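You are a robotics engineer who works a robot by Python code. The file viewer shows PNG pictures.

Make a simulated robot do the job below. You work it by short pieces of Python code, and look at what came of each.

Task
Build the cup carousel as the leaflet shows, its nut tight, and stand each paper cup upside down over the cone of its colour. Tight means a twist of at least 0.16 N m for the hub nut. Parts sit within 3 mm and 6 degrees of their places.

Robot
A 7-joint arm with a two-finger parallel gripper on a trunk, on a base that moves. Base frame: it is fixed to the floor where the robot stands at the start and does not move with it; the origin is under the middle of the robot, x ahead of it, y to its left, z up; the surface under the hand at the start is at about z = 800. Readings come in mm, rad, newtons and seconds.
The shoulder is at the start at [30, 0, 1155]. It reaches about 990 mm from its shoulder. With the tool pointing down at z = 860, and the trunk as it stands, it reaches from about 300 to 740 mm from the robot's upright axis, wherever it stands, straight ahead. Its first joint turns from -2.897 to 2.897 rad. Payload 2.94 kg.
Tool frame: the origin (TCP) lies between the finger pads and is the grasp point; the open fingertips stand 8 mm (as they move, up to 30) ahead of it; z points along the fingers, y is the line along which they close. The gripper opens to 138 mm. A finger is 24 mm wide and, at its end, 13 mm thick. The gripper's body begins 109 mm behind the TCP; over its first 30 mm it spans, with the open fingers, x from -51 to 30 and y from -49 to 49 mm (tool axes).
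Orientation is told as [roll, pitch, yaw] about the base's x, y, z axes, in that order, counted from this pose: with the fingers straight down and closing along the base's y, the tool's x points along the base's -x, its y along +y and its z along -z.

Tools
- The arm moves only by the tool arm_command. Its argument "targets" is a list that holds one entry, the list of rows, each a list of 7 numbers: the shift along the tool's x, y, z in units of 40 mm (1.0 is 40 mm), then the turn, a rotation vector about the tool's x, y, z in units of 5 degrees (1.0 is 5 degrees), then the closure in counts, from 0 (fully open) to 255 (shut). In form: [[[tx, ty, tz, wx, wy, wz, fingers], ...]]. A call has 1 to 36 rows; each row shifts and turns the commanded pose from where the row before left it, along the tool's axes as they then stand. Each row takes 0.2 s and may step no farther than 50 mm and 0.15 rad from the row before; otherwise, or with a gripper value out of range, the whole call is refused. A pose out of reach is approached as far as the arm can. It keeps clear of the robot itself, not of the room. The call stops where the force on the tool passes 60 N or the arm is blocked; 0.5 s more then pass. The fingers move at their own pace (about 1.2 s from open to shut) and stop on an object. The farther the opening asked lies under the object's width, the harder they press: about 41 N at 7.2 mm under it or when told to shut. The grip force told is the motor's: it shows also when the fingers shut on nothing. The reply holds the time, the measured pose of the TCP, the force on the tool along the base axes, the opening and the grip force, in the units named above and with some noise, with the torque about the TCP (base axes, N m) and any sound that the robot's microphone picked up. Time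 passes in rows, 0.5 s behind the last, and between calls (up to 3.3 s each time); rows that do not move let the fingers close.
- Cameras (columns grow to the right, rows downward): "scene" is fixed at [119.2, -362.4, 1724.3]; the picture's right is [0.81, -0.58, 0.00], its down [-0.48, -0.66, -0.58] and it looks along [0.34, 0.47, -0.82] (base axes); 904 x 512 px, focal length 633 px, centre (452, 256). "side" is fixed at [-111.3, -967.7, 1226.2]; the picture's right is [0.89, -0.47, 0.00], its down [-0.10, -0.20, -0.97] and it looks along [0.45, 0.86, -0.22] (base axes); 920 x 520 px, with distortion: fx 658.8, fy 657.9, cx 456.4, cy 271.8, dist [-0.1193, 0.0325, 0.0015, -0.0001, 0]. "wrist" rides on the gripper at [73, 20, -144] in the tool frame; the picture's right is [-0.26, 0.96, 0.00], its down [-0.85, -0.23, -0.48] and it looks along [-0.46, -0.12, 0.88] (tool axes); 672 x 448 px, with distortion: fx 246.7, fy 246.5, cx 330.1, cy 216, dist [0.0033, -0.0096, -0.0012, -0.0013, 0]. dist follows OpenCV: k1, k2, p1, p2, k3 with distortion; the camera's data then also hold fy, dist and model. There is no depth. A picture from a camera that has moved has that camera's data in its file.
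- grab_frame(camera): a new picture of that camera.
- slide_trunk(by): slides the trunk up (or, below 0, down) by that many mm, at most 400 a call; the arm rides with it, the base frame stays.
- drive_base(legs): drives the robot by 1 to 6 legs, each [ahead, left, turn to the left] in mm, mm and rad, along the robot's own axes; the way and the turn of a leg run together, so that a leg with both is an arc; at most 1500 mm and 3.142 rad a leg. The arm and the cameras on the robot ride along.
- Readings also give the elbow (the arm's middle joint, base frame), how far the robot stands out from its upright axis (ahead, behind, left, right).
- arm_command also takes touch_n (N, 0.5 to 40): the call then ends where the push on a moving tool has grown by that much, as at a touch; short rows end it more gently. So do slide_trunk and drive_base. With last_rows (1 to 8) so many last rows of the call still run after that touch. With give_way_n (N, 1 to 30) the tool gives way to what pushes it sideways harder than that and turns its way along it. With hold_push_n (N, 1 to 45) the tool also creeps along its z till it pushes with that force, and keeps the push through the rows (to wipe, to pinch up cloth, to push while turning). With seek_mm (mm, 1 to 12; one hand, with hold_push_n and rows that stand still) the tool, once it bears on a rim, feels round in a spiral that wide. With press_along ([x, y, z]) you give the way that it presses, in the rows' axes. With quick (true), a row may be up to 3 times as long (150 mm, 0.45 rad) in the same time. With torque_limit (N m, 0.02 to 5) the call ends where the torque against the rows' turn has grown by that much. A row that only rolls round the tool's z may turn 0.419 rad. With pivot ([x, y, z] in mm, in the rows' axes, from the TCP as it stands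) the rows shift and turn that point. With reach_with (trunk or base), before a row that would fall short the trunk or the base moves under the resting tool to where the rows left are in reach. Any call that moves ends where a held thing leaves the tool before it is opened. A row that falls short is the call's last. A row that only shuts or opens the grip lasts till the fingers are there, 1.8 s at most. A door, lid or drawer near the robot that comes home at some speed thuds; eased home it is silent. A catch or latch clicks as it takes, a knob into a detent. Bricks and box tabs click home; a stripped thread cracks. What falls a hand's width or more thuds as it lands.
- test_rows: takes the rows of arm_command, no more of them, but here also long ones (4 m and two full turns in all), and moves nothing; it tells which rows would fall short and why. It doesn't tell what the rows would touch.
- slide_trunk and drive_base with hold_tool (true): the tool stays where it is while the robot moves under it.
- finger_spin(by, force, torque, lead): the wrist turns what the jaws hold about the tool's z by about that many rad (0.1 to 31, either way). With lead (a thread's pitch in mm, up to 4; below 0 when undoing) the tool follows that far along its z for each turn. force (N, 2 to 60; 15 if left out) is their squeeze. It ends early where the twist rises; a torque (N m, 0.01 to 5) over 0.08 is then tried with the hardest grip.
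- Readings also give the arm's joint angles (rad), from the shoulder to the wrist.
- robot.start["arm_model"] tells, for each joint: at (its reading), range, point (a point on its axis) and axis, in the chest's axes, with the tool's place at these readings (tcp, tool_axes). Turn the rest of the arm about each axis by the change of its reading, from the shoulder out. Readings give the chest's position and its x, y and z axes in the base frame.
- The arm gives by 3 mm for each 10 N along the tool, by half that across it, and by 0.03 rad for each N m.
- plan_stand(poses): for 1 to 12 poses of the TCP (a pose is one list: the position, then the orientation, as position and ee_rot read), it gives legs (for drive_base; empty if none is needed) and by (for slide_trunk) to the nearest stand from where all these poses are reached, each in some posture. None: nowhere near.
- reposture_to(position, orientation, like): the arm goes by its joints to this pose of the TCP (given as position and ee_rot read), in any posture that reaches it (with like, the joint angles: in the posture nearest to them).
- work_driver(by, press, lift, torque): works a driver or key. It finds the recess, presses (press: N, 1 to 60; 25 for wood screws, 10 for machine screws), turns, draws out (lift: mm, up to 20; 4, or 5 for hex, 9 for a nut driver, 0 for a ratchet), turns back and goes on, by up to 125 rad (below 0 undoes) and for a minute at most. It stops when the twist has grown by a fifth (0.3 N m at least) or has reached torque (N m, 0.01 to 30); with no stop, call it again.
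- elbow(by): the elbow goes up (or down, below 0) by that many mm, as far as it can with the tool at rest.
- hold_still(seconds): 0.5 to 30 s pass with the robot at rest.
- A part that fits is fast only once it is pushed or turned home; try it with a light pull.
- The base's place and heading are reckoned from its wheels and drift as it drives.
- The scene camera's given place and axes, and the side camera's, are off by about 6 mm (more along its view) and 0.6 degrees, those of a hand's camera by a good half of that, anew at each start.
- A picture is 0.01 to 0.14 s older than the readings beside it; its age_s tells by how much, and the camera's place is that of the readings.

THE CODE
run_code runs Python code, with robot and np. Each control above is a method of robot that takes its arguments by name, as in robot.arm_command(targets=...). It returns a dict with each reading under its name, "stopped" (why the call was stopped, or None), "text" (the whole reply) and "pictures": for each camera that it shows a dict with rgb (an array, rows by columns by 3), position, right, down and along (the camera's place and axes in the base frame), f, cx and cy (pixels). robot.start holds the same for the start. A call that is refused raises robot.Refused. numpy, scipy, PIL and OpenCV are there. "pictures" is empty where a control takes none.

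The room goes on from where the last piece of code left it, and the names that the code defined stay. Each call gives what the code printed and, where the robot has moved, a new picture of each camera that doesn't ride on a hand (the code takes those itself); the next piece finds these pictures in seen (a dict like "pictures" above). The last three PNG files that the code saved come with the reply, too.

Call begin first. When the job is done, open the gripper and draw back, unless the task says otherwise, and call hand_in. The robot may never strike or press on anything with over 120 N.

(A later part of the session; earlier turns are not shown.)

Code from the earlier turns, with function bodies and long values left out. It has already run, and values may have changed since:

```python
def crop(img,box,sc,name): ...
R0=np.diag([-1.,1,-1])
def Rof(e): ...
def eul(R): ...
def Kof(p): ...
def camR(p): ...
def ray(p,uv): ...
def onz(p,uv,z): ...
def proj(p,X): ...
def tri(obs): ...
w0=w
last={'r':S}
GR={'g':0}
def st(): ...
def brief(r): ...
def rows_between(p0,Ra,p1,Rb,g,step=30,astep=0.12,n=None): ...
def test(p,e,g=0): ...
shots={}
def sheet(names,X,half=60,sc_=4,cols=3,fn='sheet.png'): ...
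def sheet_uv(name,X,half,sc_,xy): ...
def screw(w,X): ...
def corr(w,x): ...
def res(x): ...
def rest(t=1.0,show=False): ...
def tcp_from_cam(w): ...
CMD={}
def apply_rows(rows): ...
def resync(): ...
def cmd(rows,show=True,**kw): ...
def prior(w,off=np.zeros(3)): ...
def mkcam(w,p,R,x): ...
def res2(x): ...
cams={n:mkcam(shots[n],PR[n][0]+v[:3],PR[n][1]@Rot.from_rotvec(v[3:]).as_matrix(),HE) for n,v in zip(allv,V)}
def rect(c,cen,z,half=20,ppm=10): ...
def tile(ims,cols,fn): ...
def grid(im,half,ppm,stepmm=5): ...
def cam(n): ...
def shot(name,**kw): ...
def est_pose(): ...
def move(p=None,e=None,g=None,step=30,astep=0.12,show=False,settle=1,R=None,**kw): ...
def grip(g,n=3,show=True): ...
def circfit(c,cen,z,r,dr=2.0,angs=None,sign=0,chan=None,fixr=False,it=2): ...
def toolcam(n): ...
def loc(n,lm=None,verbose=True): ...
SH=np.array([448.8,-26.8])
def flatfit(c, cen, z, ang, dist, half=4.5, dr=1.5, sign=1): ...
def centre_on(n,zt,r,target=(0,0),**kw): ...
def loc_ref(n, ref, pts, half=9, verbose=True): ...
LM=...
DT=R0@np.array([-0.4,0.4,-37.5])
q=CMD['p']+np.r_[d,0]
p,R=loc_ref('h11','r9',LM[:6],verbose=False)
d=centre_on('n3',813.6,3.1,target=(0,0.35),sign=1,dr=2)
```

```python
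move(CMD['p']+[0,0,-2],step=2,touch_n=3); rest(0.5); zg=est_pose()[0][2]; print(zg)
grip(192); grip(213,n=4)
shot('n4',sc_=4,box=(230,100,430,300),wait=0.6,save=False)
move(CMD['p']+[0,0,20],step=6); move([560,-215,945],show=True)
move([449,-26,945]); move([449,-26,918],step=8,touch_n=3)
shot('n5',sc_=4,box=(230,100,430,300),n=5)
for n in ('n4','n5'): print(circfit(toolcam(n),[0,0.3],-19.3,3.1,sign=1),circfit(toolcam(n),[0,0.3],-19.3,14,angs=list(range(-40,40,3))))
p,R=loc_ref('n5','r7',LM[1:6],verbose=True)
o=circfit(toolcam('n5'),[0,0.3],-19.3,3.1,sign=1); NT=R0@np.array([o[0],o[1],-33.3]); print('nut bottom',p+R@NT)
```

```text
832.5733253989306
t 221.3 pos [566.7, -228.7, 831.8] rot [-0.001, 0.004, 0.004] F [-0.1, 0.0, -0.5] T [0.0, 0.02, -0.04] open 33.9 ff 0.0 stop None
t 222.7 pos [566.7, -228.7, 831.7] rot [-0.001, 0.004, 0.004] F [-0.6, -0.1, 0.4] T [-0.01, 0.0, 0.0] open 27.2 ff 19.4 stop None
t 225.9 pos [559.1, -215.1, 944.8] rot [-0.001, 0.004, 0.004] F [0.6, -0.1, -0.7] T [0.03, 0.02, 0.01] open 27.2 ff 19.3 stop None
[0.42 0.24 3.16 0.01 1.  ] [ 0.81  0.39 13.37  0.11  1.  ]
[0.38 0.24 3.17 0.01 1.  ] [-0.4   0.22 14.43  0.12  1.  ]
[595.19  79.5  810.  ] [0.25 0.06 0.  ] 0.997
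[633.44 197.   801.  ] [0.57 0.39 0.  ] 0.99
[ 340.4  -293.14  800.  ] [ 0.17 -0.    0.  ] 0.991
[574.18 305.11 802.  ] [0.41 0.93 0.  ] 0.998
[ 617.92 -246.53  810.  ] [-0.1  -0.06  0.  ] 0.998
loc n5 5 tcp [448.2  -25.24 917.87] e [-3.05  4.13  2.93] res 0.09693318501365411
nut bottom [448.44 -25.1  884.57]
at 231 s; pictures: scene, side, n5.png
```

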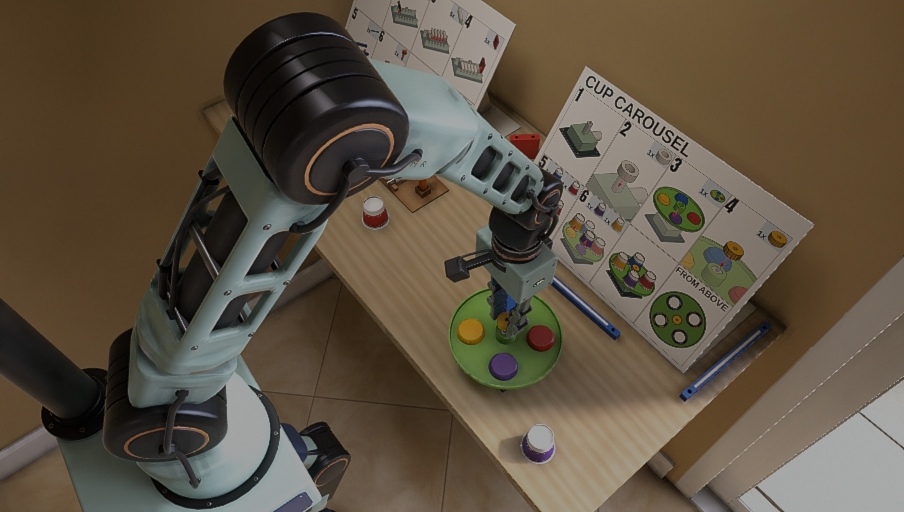

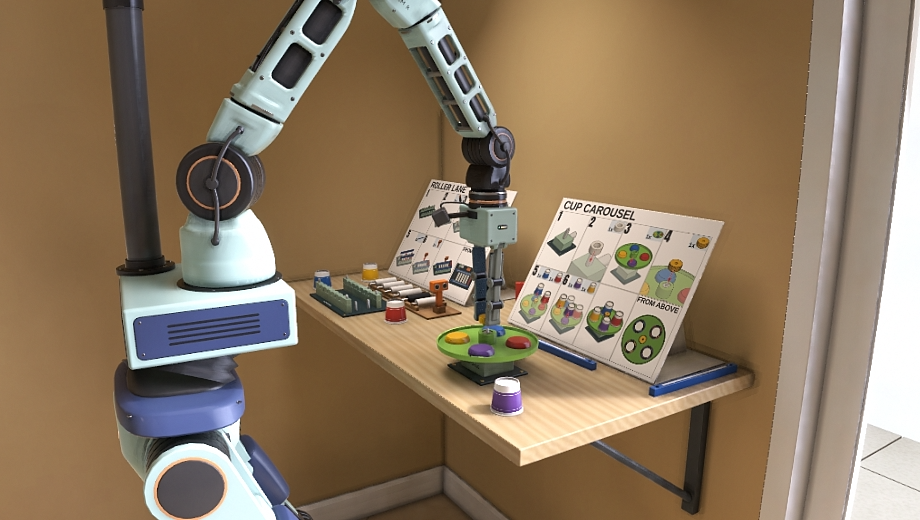

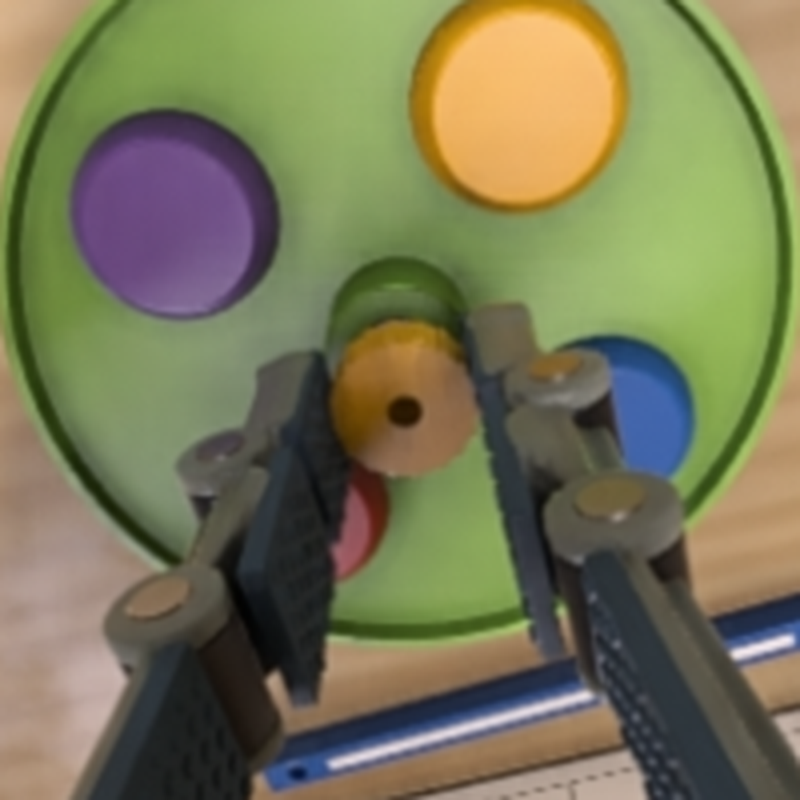

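```python
q=CMD['p']+[0.36,-1.7,0]
move([q[0],q[1],914],step=3,touch_n=2)
for it in range(2):
    shot('n6',save=False,n=5); p,R=loc_ref('n6','r7',LM[1:6],verbose=False); b=p+R@NT; print('nut bottom',b)
    d=SH-b[:2]
    if np.linalg.norm(d)<0.3: break
    move(CMD['p']+np.r_[d,0])
q=CMD['p'].copy()
r=move([q[0],q[1],903],step=1,touch_n=2,show=True)
shot('n7',sc_=4,box=(230,100,430,300),n=5); p,R=loc_ref('n7','r8',LM[1:6],verbose=False); print('nut bottom',p+R@NT); print(last['r']['text'])
print(circfit(toolcam('n7'),[0,0.3],-19.3,3.1,sign=1))
```

```text
loc n6 5 tcp [449.01 -27.18 914.42] e [-3.6   5.79  3.45] res 0.16632696256749568
nut bottom [449.2  -27.06 881.12]
loc n6 5 tcp [449.07 -27.21 914.46] e [-3.55  6.1   3.47] res 0.15082468659349502
nut bottom [449.25 -27.09 881.16]
t 236.3 pos [448.4, -27.3, 909.3] rot [-0.003, 0.004, 0.004] F [-0.6, -0.3, 0.9] T [-0.02, -0.01, 0.01] open 27.2 ff 18.9 stop stopped in row 7: the force on the tool changed by as much as was asked; the commanded pose now lies on the row's line, as far along as the tool got
resynced [448.51 -27.15 909.33] [ 0.  0. -0.]
loc n7 4 tcp [448.59 -27.13 909.04] e [-1.91  4.08  2.6 ] res 0.07037631156276802
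nut bottom [448.84 -26.96 875.74]
t: 237.3
position: [448.4, -27.3, 909.3]
ee_rot: [-0.003, 0.004, 0.004]
wrist_force: [-0.3, -0.9, -0.4]
mean force: [-0.03, 0.23, -0.23]
ft_torque: [0.0, 0.02, -0.03]
opening: 27.2
finger_force: 18.9
joint angles: [0.372, 0.517, 0.365, 2.07, -0.318, 0.611, 0.209]
elbow: [225.6, -63.6, 1450.9]
trunk travel left (down, up): [-374.0, 80.0]
robot x, y, heading: [-1.2, -1.0, 0.004]
stands out: [500.0, 283.0, 283.0, 283.0]
chest position: [-0.1, 0.8, 1153.4]
chest axes: [[1.0, 0.0, 0.0], [0.0, 1.0, 0.0], [0.0, 0.0, 1.0]]
[-0.03  0.33  3.14  0.05  1.  ]
at 237 s; pictures: scene, side, n7.png
```

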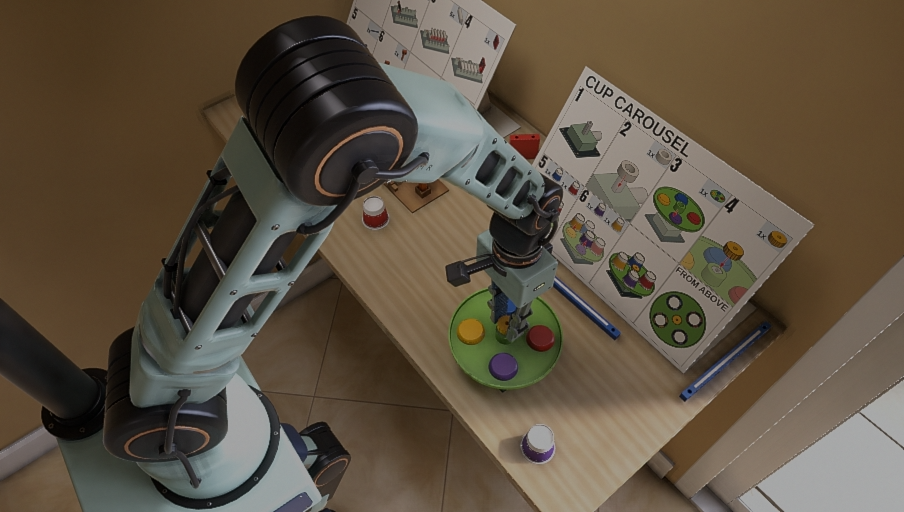

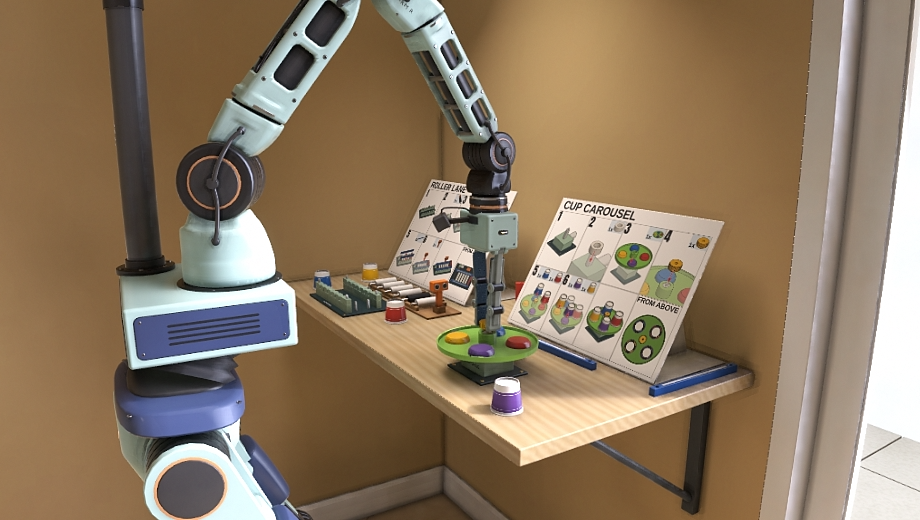

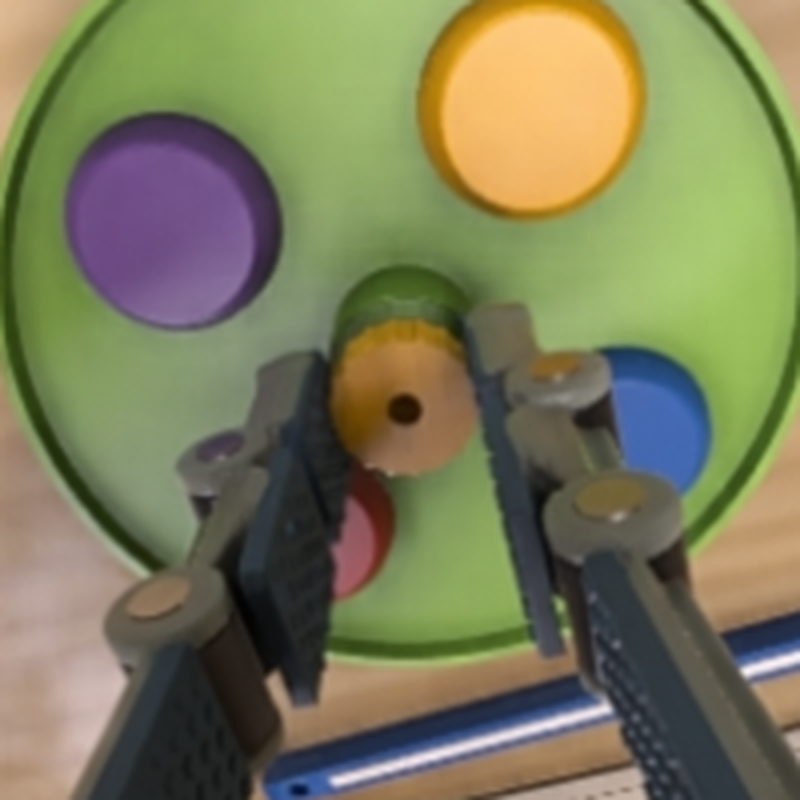

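```python
g=GR['g']
r=cmd([[0,0,0,0,0,0,g]]*4,hold_push_n=4); print(r['text'])
for k in range(2):
    r=cmd([[0,0,0,0,0,np.degrees(0.15)/5,g]]*10+[[0,0,0,0,0,0,g]]*2,hold_push_n=4,torque_limit=0.15); print(r['text'].split('chest axes')[1]); print(est_pose()[0],r.get('mean force'))
    if r['stopped']: break
shot('n8',sc_=4,box=(230,100,430,300),n=3,wait=0.5); print(last['r']['text'])
print(circfit(toolcam('n8'),[0,0.3],-19.3,3.1,sign=1))
```

```text
t 238.4 pos [448.4, -27.3, 909.3] rot [-0.003, 0.004, 0.004] F [-0.6, 0.1, 2.0] T [-0.07, -0.02, 0.03] open 27.2 ff 18.9 stop None
t: 238.4
position: [448.4, -27.3, 909.3]
ee_rot: [-0.003, 0.004, 0.004]
wrist_force: [-0.6, 0.1, 2.0]
mean force: [-0.57, 0.21, 3.64]
ft_torque: [-0.07, -0.02, 0.03]
opening: 27.2
finger_force: 18.9
joint angles: [0.37, 0.518, 0.363, 2.07, -0.318, 0.611, 0.209]
elbow: [225.6, -63.6, 1450.9]
joints allow a turn about the tool's z of: [4.014, -3.84]
trunk travel left (down, up): [-374.0, 80.0]
robot x, y, heading: [-1.2, -1.0, 0.004]
stands out: [500.0, 283.0, 283.0, 283.0]
chest position: [-0.3, 0.8, 1153.4]
chest axes: [[1.0, 0.0, 0.0002], [0.0, 1.0, 0.0], [-0.0002, 0.0, 1.0]]
t 241.0 pos [448.5, -27.2, 909.0] rot [-0.002, -0.002, -1.504] F [0.5, 0.6, 4.9] T [0.03, 0.1, 0.04] open 27.2 ff 19.0 stop None
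: [[1.0, 0.0, 0.0005], [0.0, 1.0, -0.0001], [-0.0005, 0.0001, 1.0]]
[448.44 -26.6  909.32] [0.12, 0.45, 3.64]
t 243.7 pos [448.1, -27.6, 908.2] rot [-0.002, 0.0, -2.998] F [0.4, 0.1, 7.3] T [0.04, 0.01, 0.03] open 27.2 ff 19.1 stop None
: [[1.0, 0.0, 0.0005], [0.0, 1.0, -0.0001], [-0.0005, 0.0001, 1.0]]
[448.39 -26.85 908.16] [-0.15, -0.18, 3.39]
t: 244.2
position: [448.1, -27.6, 908.2]
ee_rot: [-0.002, 0.0, -2.998]
wrist_force: [-0.5, 0.0, 6.1]
mean force: [-0.8, 0.35, 5.38]
ft_torque: [0.02, 0.01, -0.01]
opening: 27.2
finger_force: 19.5
joint angles: [-0.291, 0.529, -0.422, 2.072, 0.372, 0.613, 2.611]
elbow: [236.4, 46.7, 1448.3]
trunk travel left (down, up): [-374.0, 80.0]
robot x, y, heading: [-1.2, -1.0, 0.004]
stands out: [547.0, 283.0, 283.0, 283.0]
chest position: [-0.5, 0.8, 1153.5]
chest axes: [[1.0, 0.0, 0.0005], [0.0, 1.0, 0.0], [-0.0005, 0.0, 1.0]]
[0.01 0.38 3.19 0.01 1.  ]
at 244 s; pictures: scene, side, n8.png
```

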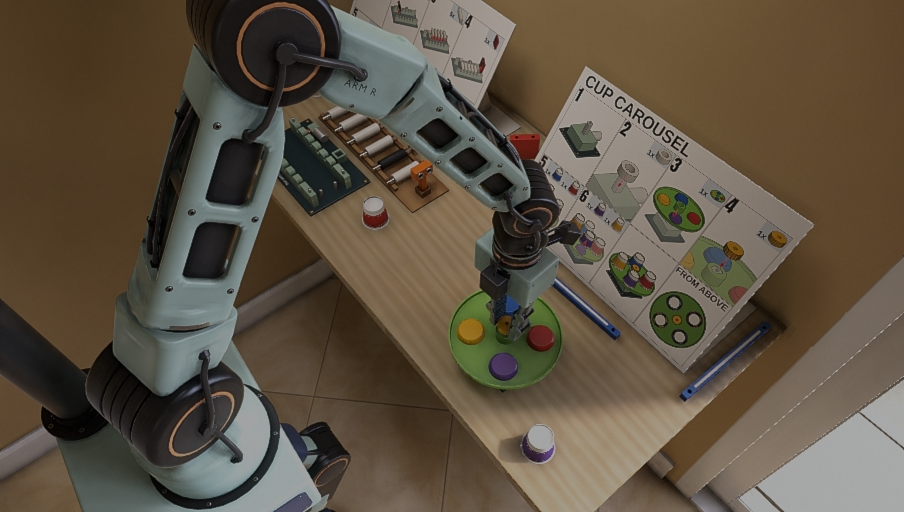

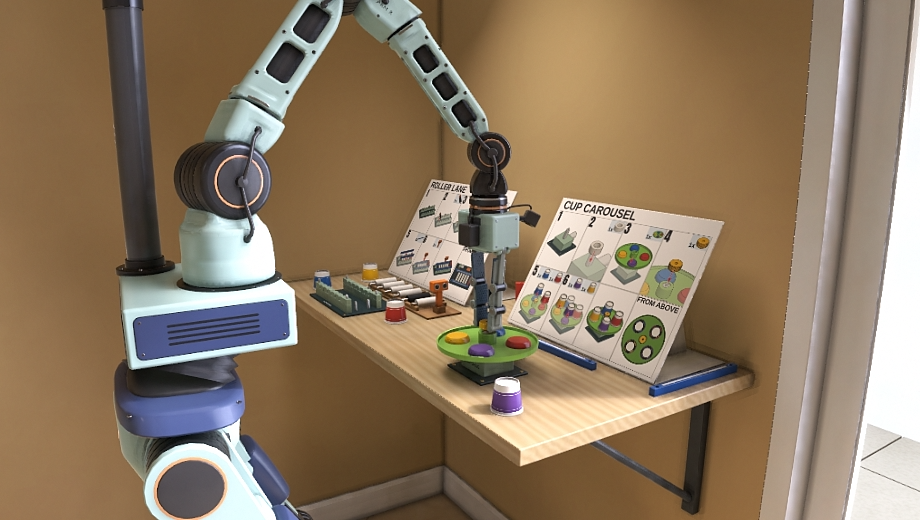

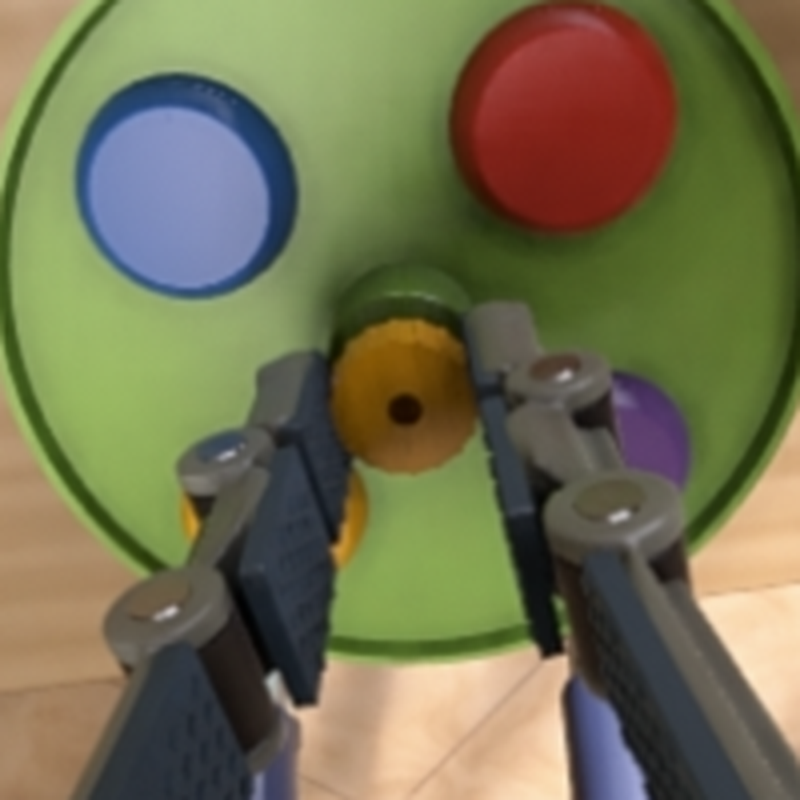

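```python
for k in range(5):
    r=cmd([[0,0,-0.5/40,0,0,0,g]]+[[0,0,0,0,0,0,g]]*4,show=False); print(k,r['position'],r['mean force'],r['ft_torque'],r['stopped'])
    if r['mean force'][2]<-1.5: break
```

```text
0 [448.1, -27.6, 908.2] [-0.26, 0.1, 2.77] [-0.01, 0.01, 0.03] None
1 [448.1, -27.6, 908.2] [0.12, 0.33, 2.97] [0.04, 0.01, 0.04] None
2 [448.1, -27.5, 908.2] [2.17, -1.22, 0.31] [0.02, -0.04, -0.01] None
3 [448.1, -27.5, 908.2] [0.43, -0.13, -0.21] [-0.03, 0.0, -0.02] None
4 [448.1, -27.5, 908.2] [0.1, 0.07, -2.97] [0.01, -0.02, -0.06] None
at 250 s; pictures: scene, side
```

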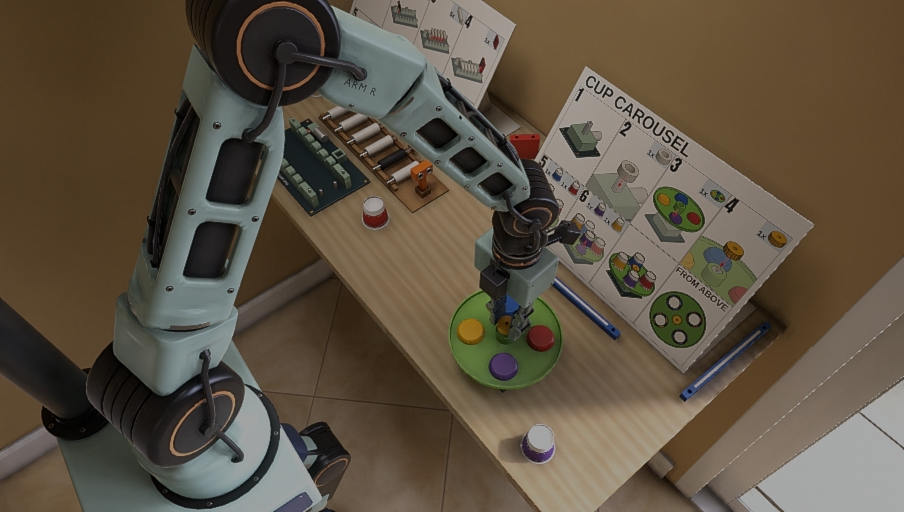

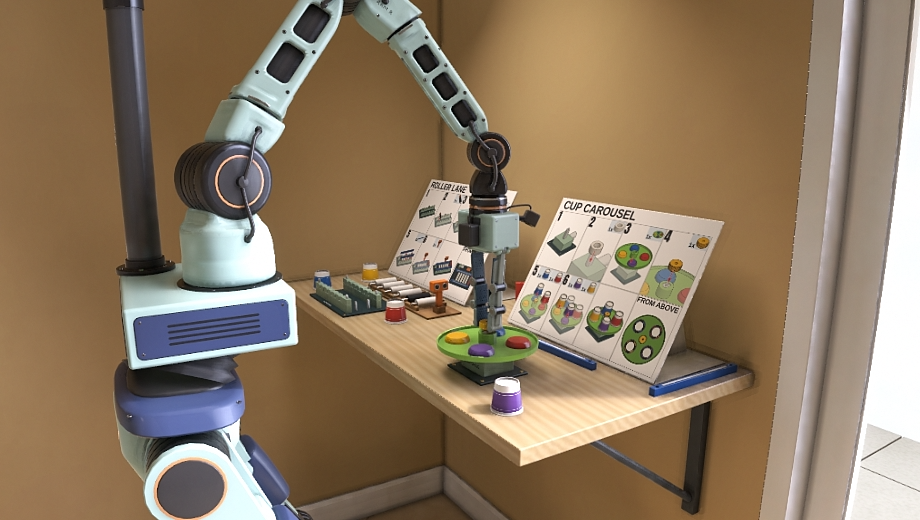

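```python
r=cmd([[0,0,0.7/40,0,0,0,g]]+[[0,0,0,0,0,0,g]]*3)
grip(185)
r=cmd([[0,0,0,0,0,-np.degrees(0.3)/5,185]]*10+[[0,0,0,0,0,0,185]]*2)
shot('n9',sc_=4,box=(230,100,430,300),n=3,wait=0.7); p,R=loc_ref('n9','r8',LM[1:6],verbose=False)
print(circfit(cams['n9'],SH,888.8,3.1,sign=1),circfit(toolcam('n9'),[0,0.3],-19.3,3.1,sign=1))
r=robot.finger_spin(by=6.3,force=15,torque=0.22,lead=1.0); last['r']=r; print(r['text'])
```

```text
t 250.6 pos [448.1, -27.6, 908.2] rot [-0.001, 0.001, -2.996] F [2.5, 1.7, 0.5] T [0.07, 0.02, 0.04] open 27.2 ff 19.0 stop None
t 251.6 pos [447.8, -27.6, 908.9] rot [0.0, -0.001, -2.998] F [-0.5, 0.1, 0.0] T [-0.02, 0.02, 0.0] open 38.1 ff 0.1 stop None
t 254.1 pos [449.1, -26.6, 908.8] rot [-0.004, -0.002, 0.003] F [-0.4, 0.0, -0.2] T [0.01, 0.01, 0.0] open 38.1 ff 0.1 stop None
loc n9 5 tcp [448.96 -26.82 908.12] e [-4.24 -3.62 -1.24] res 0.1450217639562652
[448.42 -26.57   3.15   0.01   1.  ] [-0.62  0.33  3.14  0.01  1.  ]
t: 272.0
position: [449.4, -27.8, 907.8]
ee_rot: [0.0, -0.005, 3.12]
wrist_force: [-1.0, 0.9, -0.3]
mean force: [0.25, -0.06, -0.11]
ft_torque: [-0.05, 0.01, 0.0]
opening: 40.7
finger_force: 0.1
joint angles: [-0.501, 0.602, -0.682, 2.068, 0.604, 0.682, 2.58]
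elbow: [238.0, 87.9, 1438.0]
trunk travel left (down, up): [-374.0, 80.0]
robot x, y, heading: [-1.2, -1.0, 0.004]
stands out: [546.0, 283.0, 283.0, 283.0]
chest position: [-0.1, 0.8, 1153.4]
chest axes: [[1.0, 0.0, 0.0], [0.0, 1.0, 0.0], [0.0, 0.0, 1.0]]
fingers rolled: 6.301
strokes: 3
at 272 s; pictures: scene, side, n9.png
```

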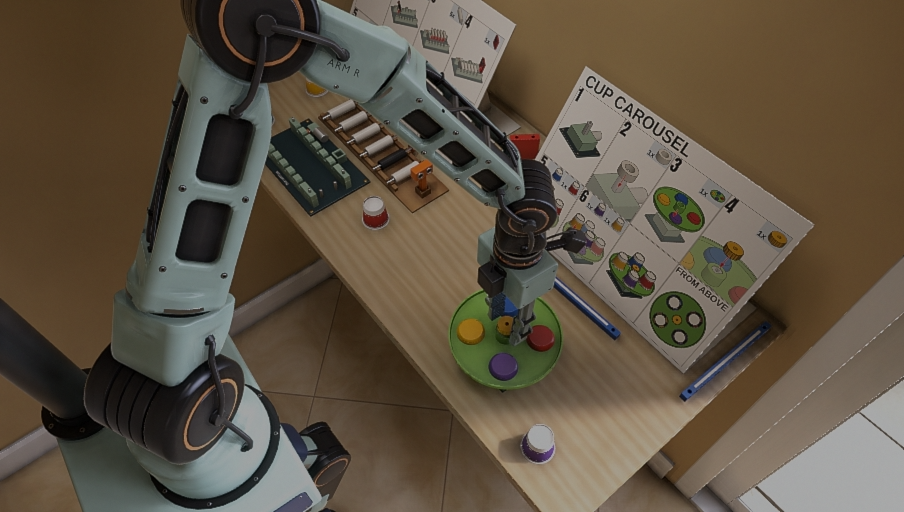

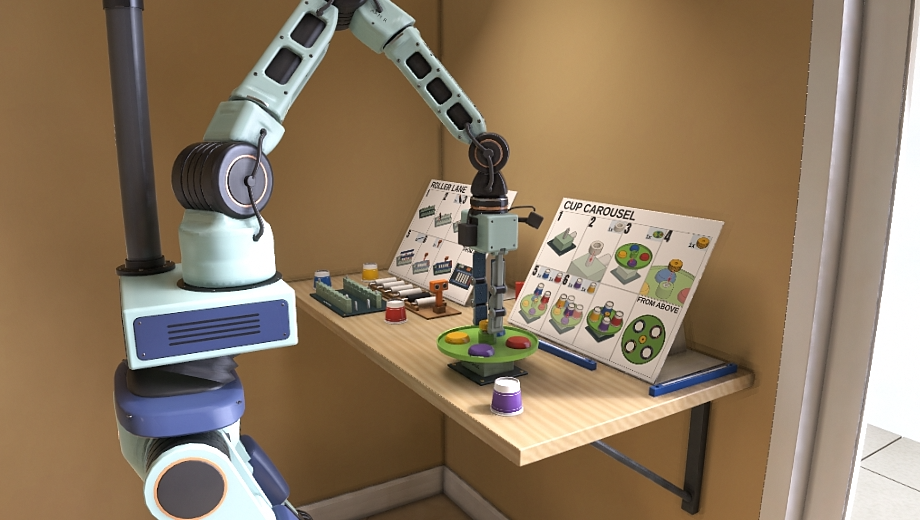

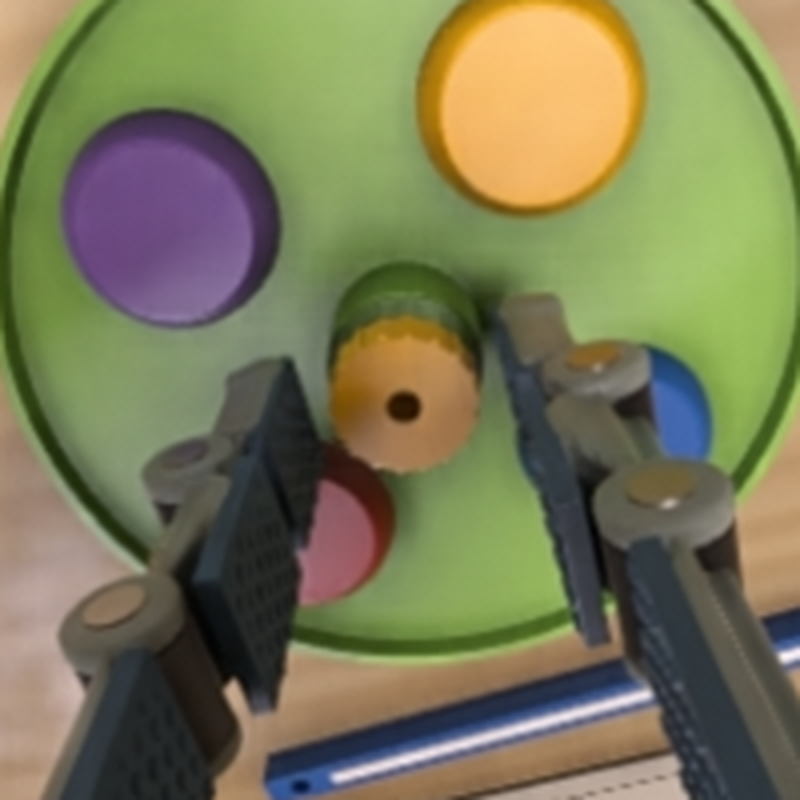

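```python
def nut_z(n):
    c=cam(n); yaw=np.degrees(eul(shots[n]['tcp'][1])[2])
    rim=circfit(c,SH,855,86.5,dr=2.5,angs=np.r_[np.arange(70,290,3)]+yaw)
    hs=np.array([circfit(c,SH,z,3.1,sign=1)[:2] for z in (884,888)])
    u=hs[1]-hs[0]; t=(rim[:2]-hs[0])@u/(u@u)
    print(n,'rim',rim,'nut top z',884+4*t)
for n in ('n7','n8','n9'): nut_z(n)
CMD['p'],CMD['R']=est_pose(); GR['g']=180
shot('n10',sc_=4,box=(230,100,430,300),n=3,wait=0.7); nut_z('n10')
r=robot.finger_spin(by=25,force=15,torque=0.22,lead=1.0); last['r']=r; print(r['text'])
CMD['p'],CMD['R']=est_pose()
shot('n11',sc_=4,box=(230,100,430,300),n=3,wait=0.7); nut_z('n11')
```

```text
n7 rim [449.17 -26.72  86.53   0.08   1.  ] nut top z 888.3830344336728
n8 rim [448.52 -27.33  86.58   0.01   1.  ] nut top z 889.2302634074326
n9 rim [448.95 -26.43  86.37   0.09   1.  ] nut top z 887.7930204536276
n10 rim [448.57 -26.73  86.9    0.06   1.  ] nut top z 888.354576395143
t: 331.9
position: [449.2, -28.2, 904.7]
ee_rot: [-0.01, 0.014, -2.554]
wrist_force: [0.0, -0.2, 0.3]
mean force: [-0.09, -0.23, -0.1]
ft_torque: [0.02, 0.0, 0.01]
opening: 40.5
finger_force: 0.1
joint angles: [-0.424, 0.576, -0.595, 2.08, 0.564, 0.641, 1.993]
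elbow: [239.6, 72.8, 1441.3]
trunk travel left (down, up): [-374.0, 80.0]
robot x, y, heading: [-1.2, -1.0, 0.004]
stands out: [540.0, 283.0, 283.0, 283.0]
chest position: [-0.1, 0.8, 1153.3]
chest axes: [[1.0, 0.0, 0.0], [0.0, 1.0, 0.0], [0.0, 0.0, 1.0]]
fingers rolled: 15.376
strokes: 7
stopped: the twist at the wrist rose to the torque asked for
n11 rim [449.34 -27.36  86.51   0.01   1.  ] nut top z 885.8422039037399
at 333 s; pictures: scene, side, n10.png, n11.png
```

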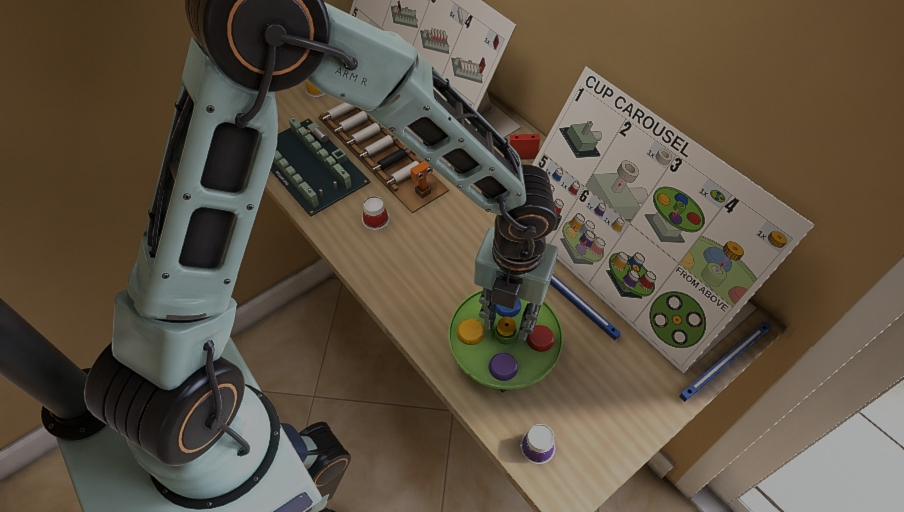

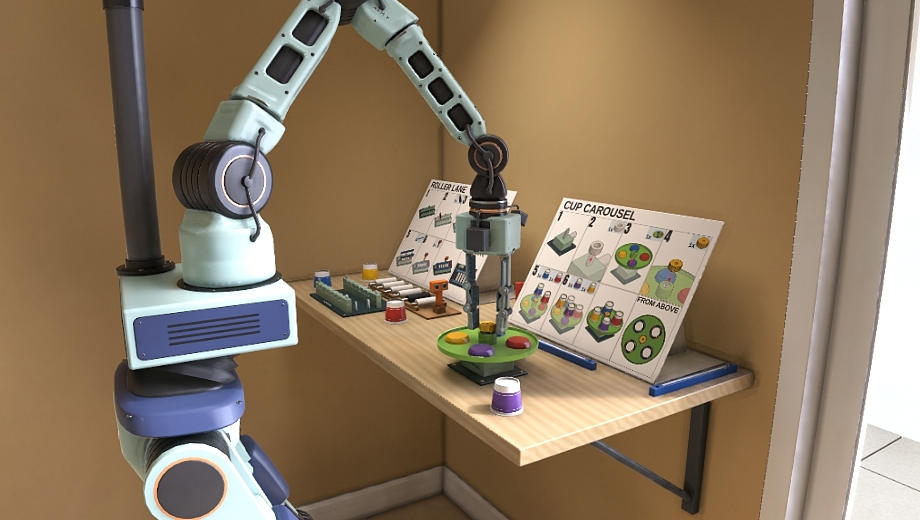

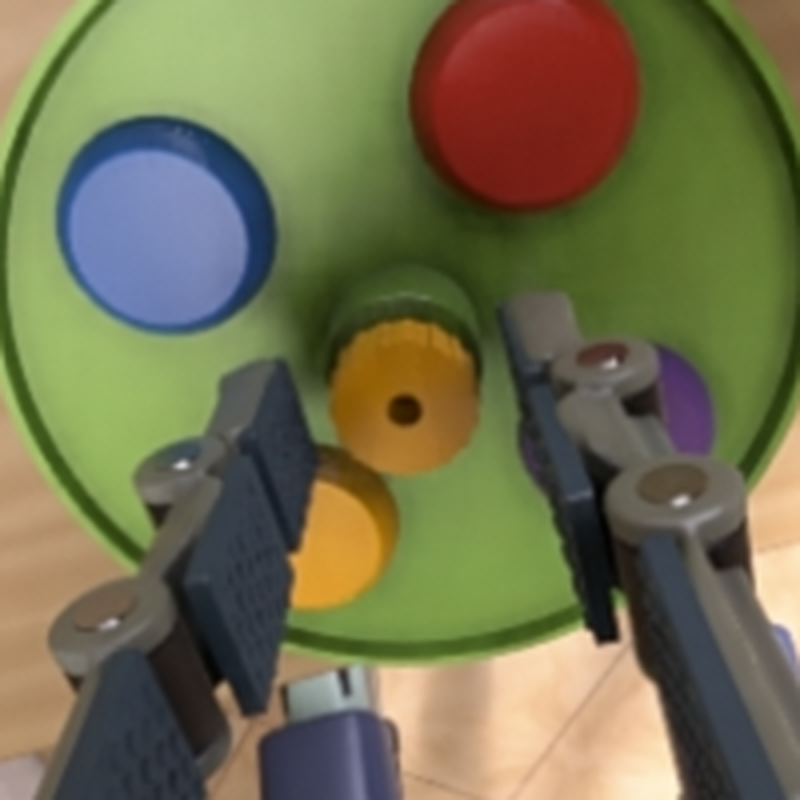

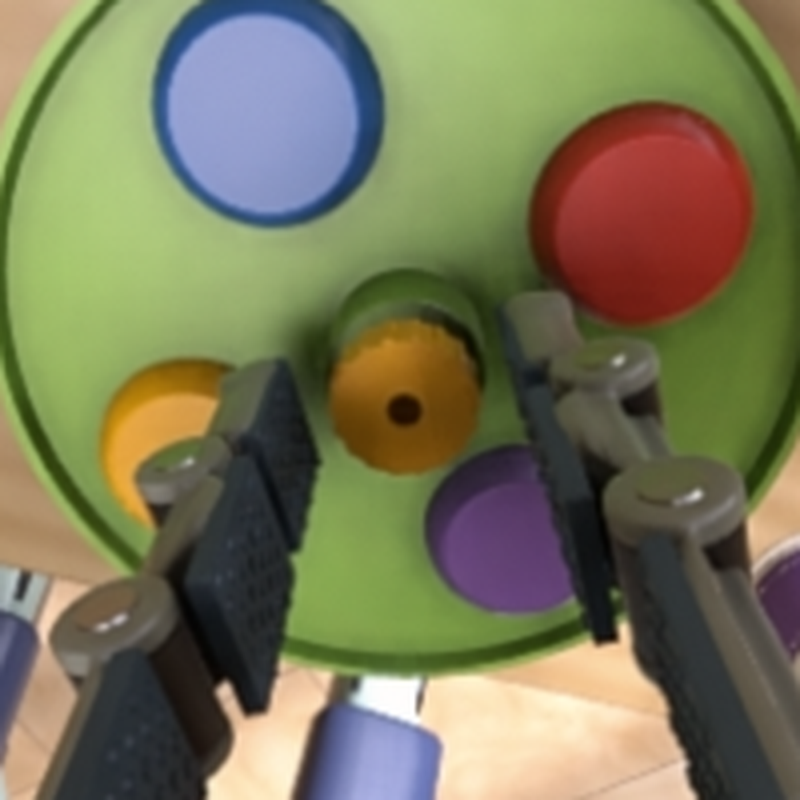

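```python
def tq(n=5):
    A=[]
    for i in range(n):
        r=rest(0.5); A.append(np.r_[r['ft_torque'],r['mean force'],r['ee_rot'][2]])
    return np.mean(A,0)
np.set_printoptions(precision=3)
t0=tq(8); print('open',t0)
grip(200,show=False); grip(220,n=4)
print('grip',tq())
shot('n12',save=False,wait=0)
tot=0
for k in range(16):
    r=cmd([[0,0,0,0,0,np.degrees(0.004)/5,220],[0,0,0,0,0,0,220]],show=False); tot+=0.004
    t=tq(4); print(round(tot,3),t)
    if abs(t[2]-t0[2])>0.205: break
print(tq(8))
shot('n13',save=False,wait=0)
r=cmd([[0,0,0,0,0,-np.degrees(0.004)/5,220],[0,0,0,0,0,0,220]],show=False)
grip(175); print(last['r']['text'])
```

```text
open [ 0.     0.002  0.    -0.011 -0.109  0.136 -2.554]
t 339.0 pos [449.1, -28.3, 904.7] rot [-0.007, 0.015, -2.551] F [0.8, 0.1, 0.7] T [0.0, -0.02, 0.07] open 26.6 ff 39.6 stop None
grip [-0.014 -0.014  0.084 -0.022 -0.144  0.    -2.551]
0.004 [-0.015 -0.02   0.077 -0.287 -0.03   0.118 -2.551]
0.008 [-0.068 -0.007  0.217  0.073  0.178 -0.108 -2.554]
[-0.06  -0.031  0.225 -0.068  0.16   0.    -2.554]
t 352.1 pos [449.1, -28.2, 904.7] rot [-0.006, 0.013, -2.562] F [0.9, 0.4, 0.4] T [0.02, 0.0, -0.02] open 43.3 ff 0.1 stop None
t: 352.1
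position: [449.1, -28.2, 904.7]
ee_rot: [-0.006, 0.013, -2.562]
wrist_force: [0.9, 0.4, 0.4]
mean force: [-0.12, 0.01, 0.11]
ft_torque: [0.02, 0.0, -0.02]
opening: 43.3
finger_force: 0.1
joint angles: [-0.428, 0.576, -0.599, 2.082, 0.565, 0.639, 2.002]
elbow: [236.9, 75.0, 1440.8]
joints allow a turn about the tool's z of: [1.396, -6.283]
trunk travel left (down, up): [-374.0, 80.0]
robot x, y, heading: [-1.2, -1.0, 0.004]
stands out: [540.0, 283.0, 283.0, 283.0]
chest position: [-0.1, 0.8, 1153.4]
chest axes: [[1.0, 0.0, 0.0], [0.0, 1.0, 0.0], [0.0, 0.0, 1.0]]
at 352 s; pictures: scene, side
```

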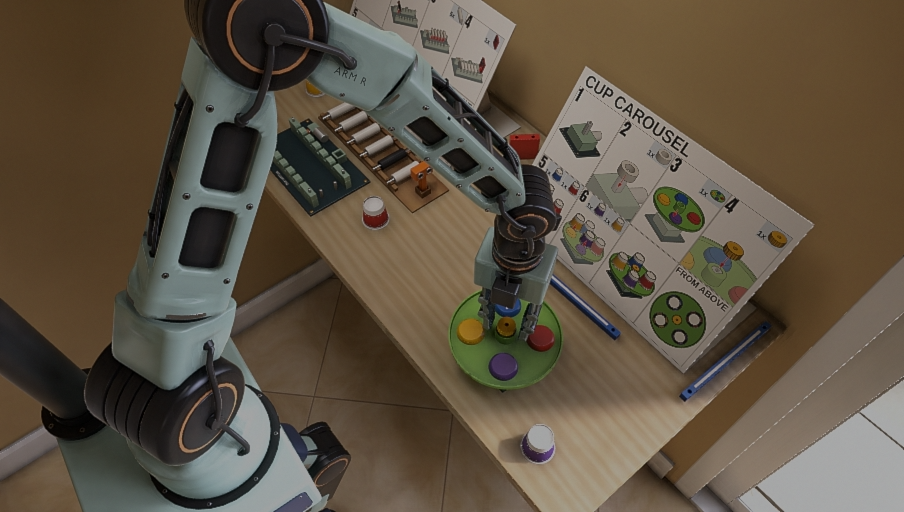

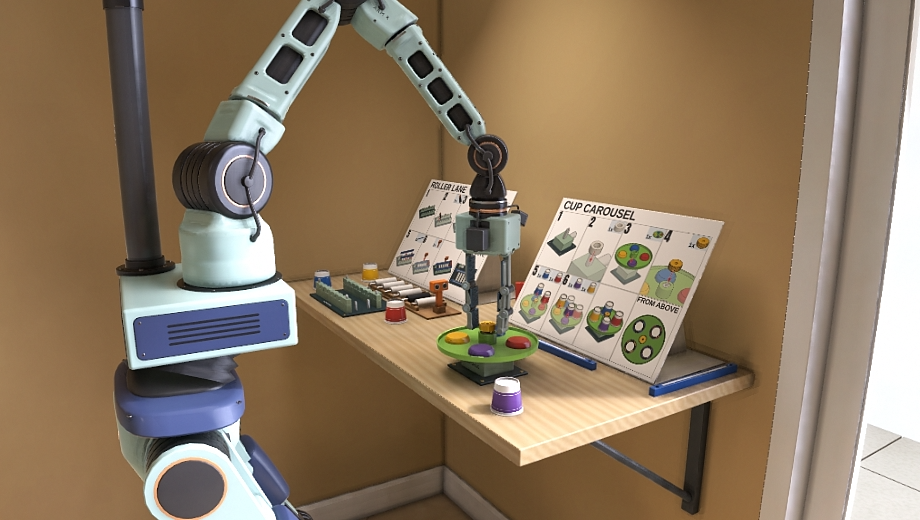

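```python
np.set_printoptions(precision=2)
rest(0.5); CMD['p'],CMD['R']=est_pose()
move(CMD['p']+[0,0,50],step=12)
move([449,-26,960],[0,0,-1.3],g=0); move([449,-26,960],[0,0,0])
move([449,-26,925]); shot('k1',sc_=2)
move([430,60,990]); shot('k2',save=False)
print(last['r']['text'])
c=cam('s1'); print('edge',[onz(c,uv,800) for uv in [(32,162),(200,92),(430,3)]])
print('left end',[onz(w0,uv,800) for uv in [(450,17),(665,30),(640,170)]])
poses=[[372,695,870,0,0,0],[515,716,870,0,0,0],[515,716,980,0,0,0],[426,326,870,0,0,0],[394,-180,870,0,0,0],[490,-63,920,0,0,0],[490,-63,990,0,0,0]]
print(robot.plan_stand(poses=poses)['text'])
```

```text
t: 363.3
position: [429.9, 60.0, 989.1]
ee_rot: [0.002, 0.002, 0.007]
wrist_force: [-0.1, -0.1, 0.0]
mean force: [-0.07, 0.03, -0.22]
ft_torque: [0.0, 0.0, 0.02]
opening: 138.0
finger_force: 0.1
joint angles: [-0.22, 0.291, -0.082, 2.077, 0.035, 0.777, 0.112]
elbow: [163.6, 29.0, 1488.2]
trunk travel left (down, up): [-374.0, 80.0]
robot x, y, heading: [-1.2, -1.0, 0.004]
stands out: [481.0, 283.0, 283.0, 283.0]
chest position: [-0.1, 0.8, 1153.3]
chest axes: [[1.0, 0.0, 0.0], [0.0, 1.0, 0.0], [0.0, 0.0, 1.0]]
edge [array([ 340.15, -289.79,  800.  ]), array([322.97,  -9.77, 800.  ]), array([307.89, 274.57, 800.  ])]
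left end [array([300.14, 457.41, 800.  ]), array([395.07, 800.41, 800.  ]), array([641.28, 818.  , 800.  ])]
legs: [[75.0, 300.0, 0.0]]
by: 0.0
at 363 s; pictures: scene, side, k1.png
```

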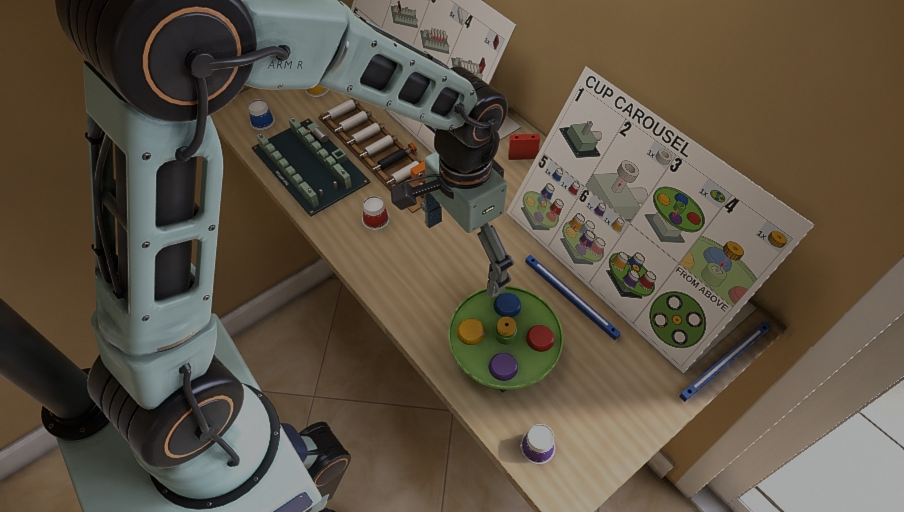

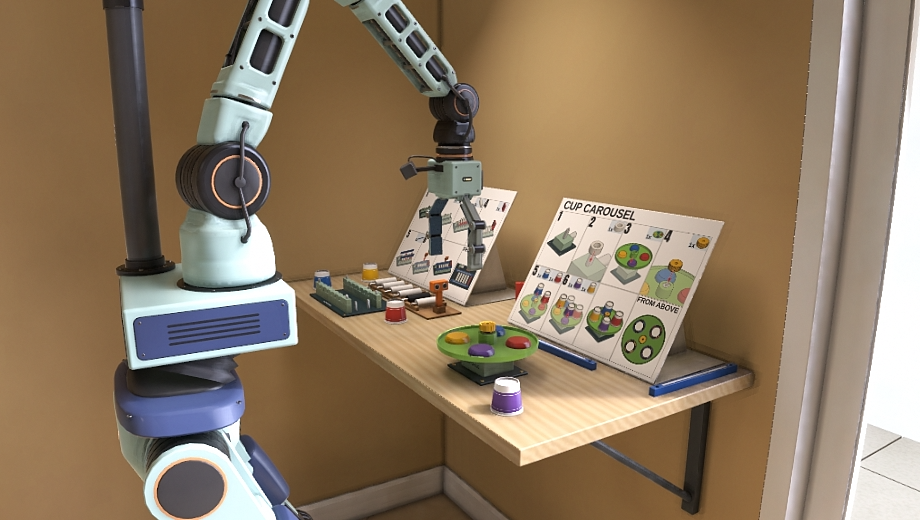

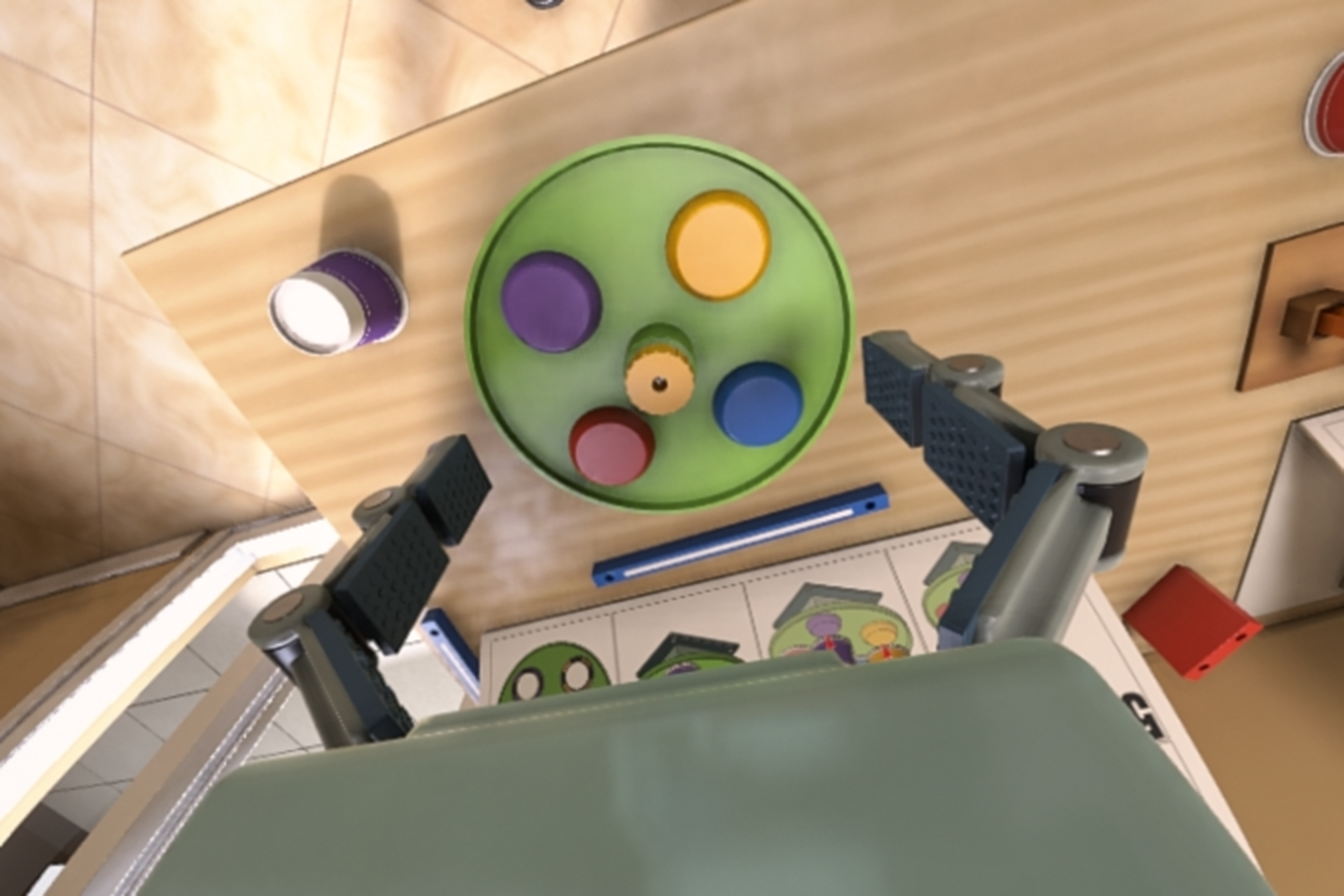

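```python
r=robot.drive_base(legs=[[0,280,0]]); last['r']=r; print(r['text'])
rest(1); CMD['p'],CMD['R']=est_pose(); print(CMD['p'],eul(CMD['R']))
for p in ([372,695,870],[515,716,870],[515,716,990],[394,-180,870],[490,-63,990]): print(p,test(p,[0,0,0]))
shot('k3',sc_=2)
```

```text
t: 366.4
position: [427.6, 341.7, 990.7]
ee_rot: [0.002, 0.002, 0.006]
wrist_force: [-0.4, 0.0, -0.8]
ft_torque: [0.0, -0.01, 0.04]
opening: 138.0
finger_force: 0.0
joint angles: [-0.22, 0.29, -0.082, 2.079, 0.035, 0.777, 0.112]
elbow: [163.2, 307.3, 1486.3]
trunk travel left (down, up): [-374.0, 80.0]
robot x, y, heading: [-2.2, 279.6, 0.001]
stands out: [481.0, 283.0, 283.0, 283.0]
chest position: [-2.0, 282.6, 1153.1]
chest axes: [[1.0, 0.0014, 0.0], [-0.0014, 1.0, 0.0002], [0.0, -0.0002, 1.0]]
[427.7  342.56 990.88] [0.   0.   0.01]
[372, 695, 870] every row is in reach
[515, 716, 870] every row is in reach
[515, 716, 990] every row is in reach
[394, -180, 870] every row is in reach
[490, -63, 990] every row is in reach
at 368 s; pictures: scene, side, k3.png
```

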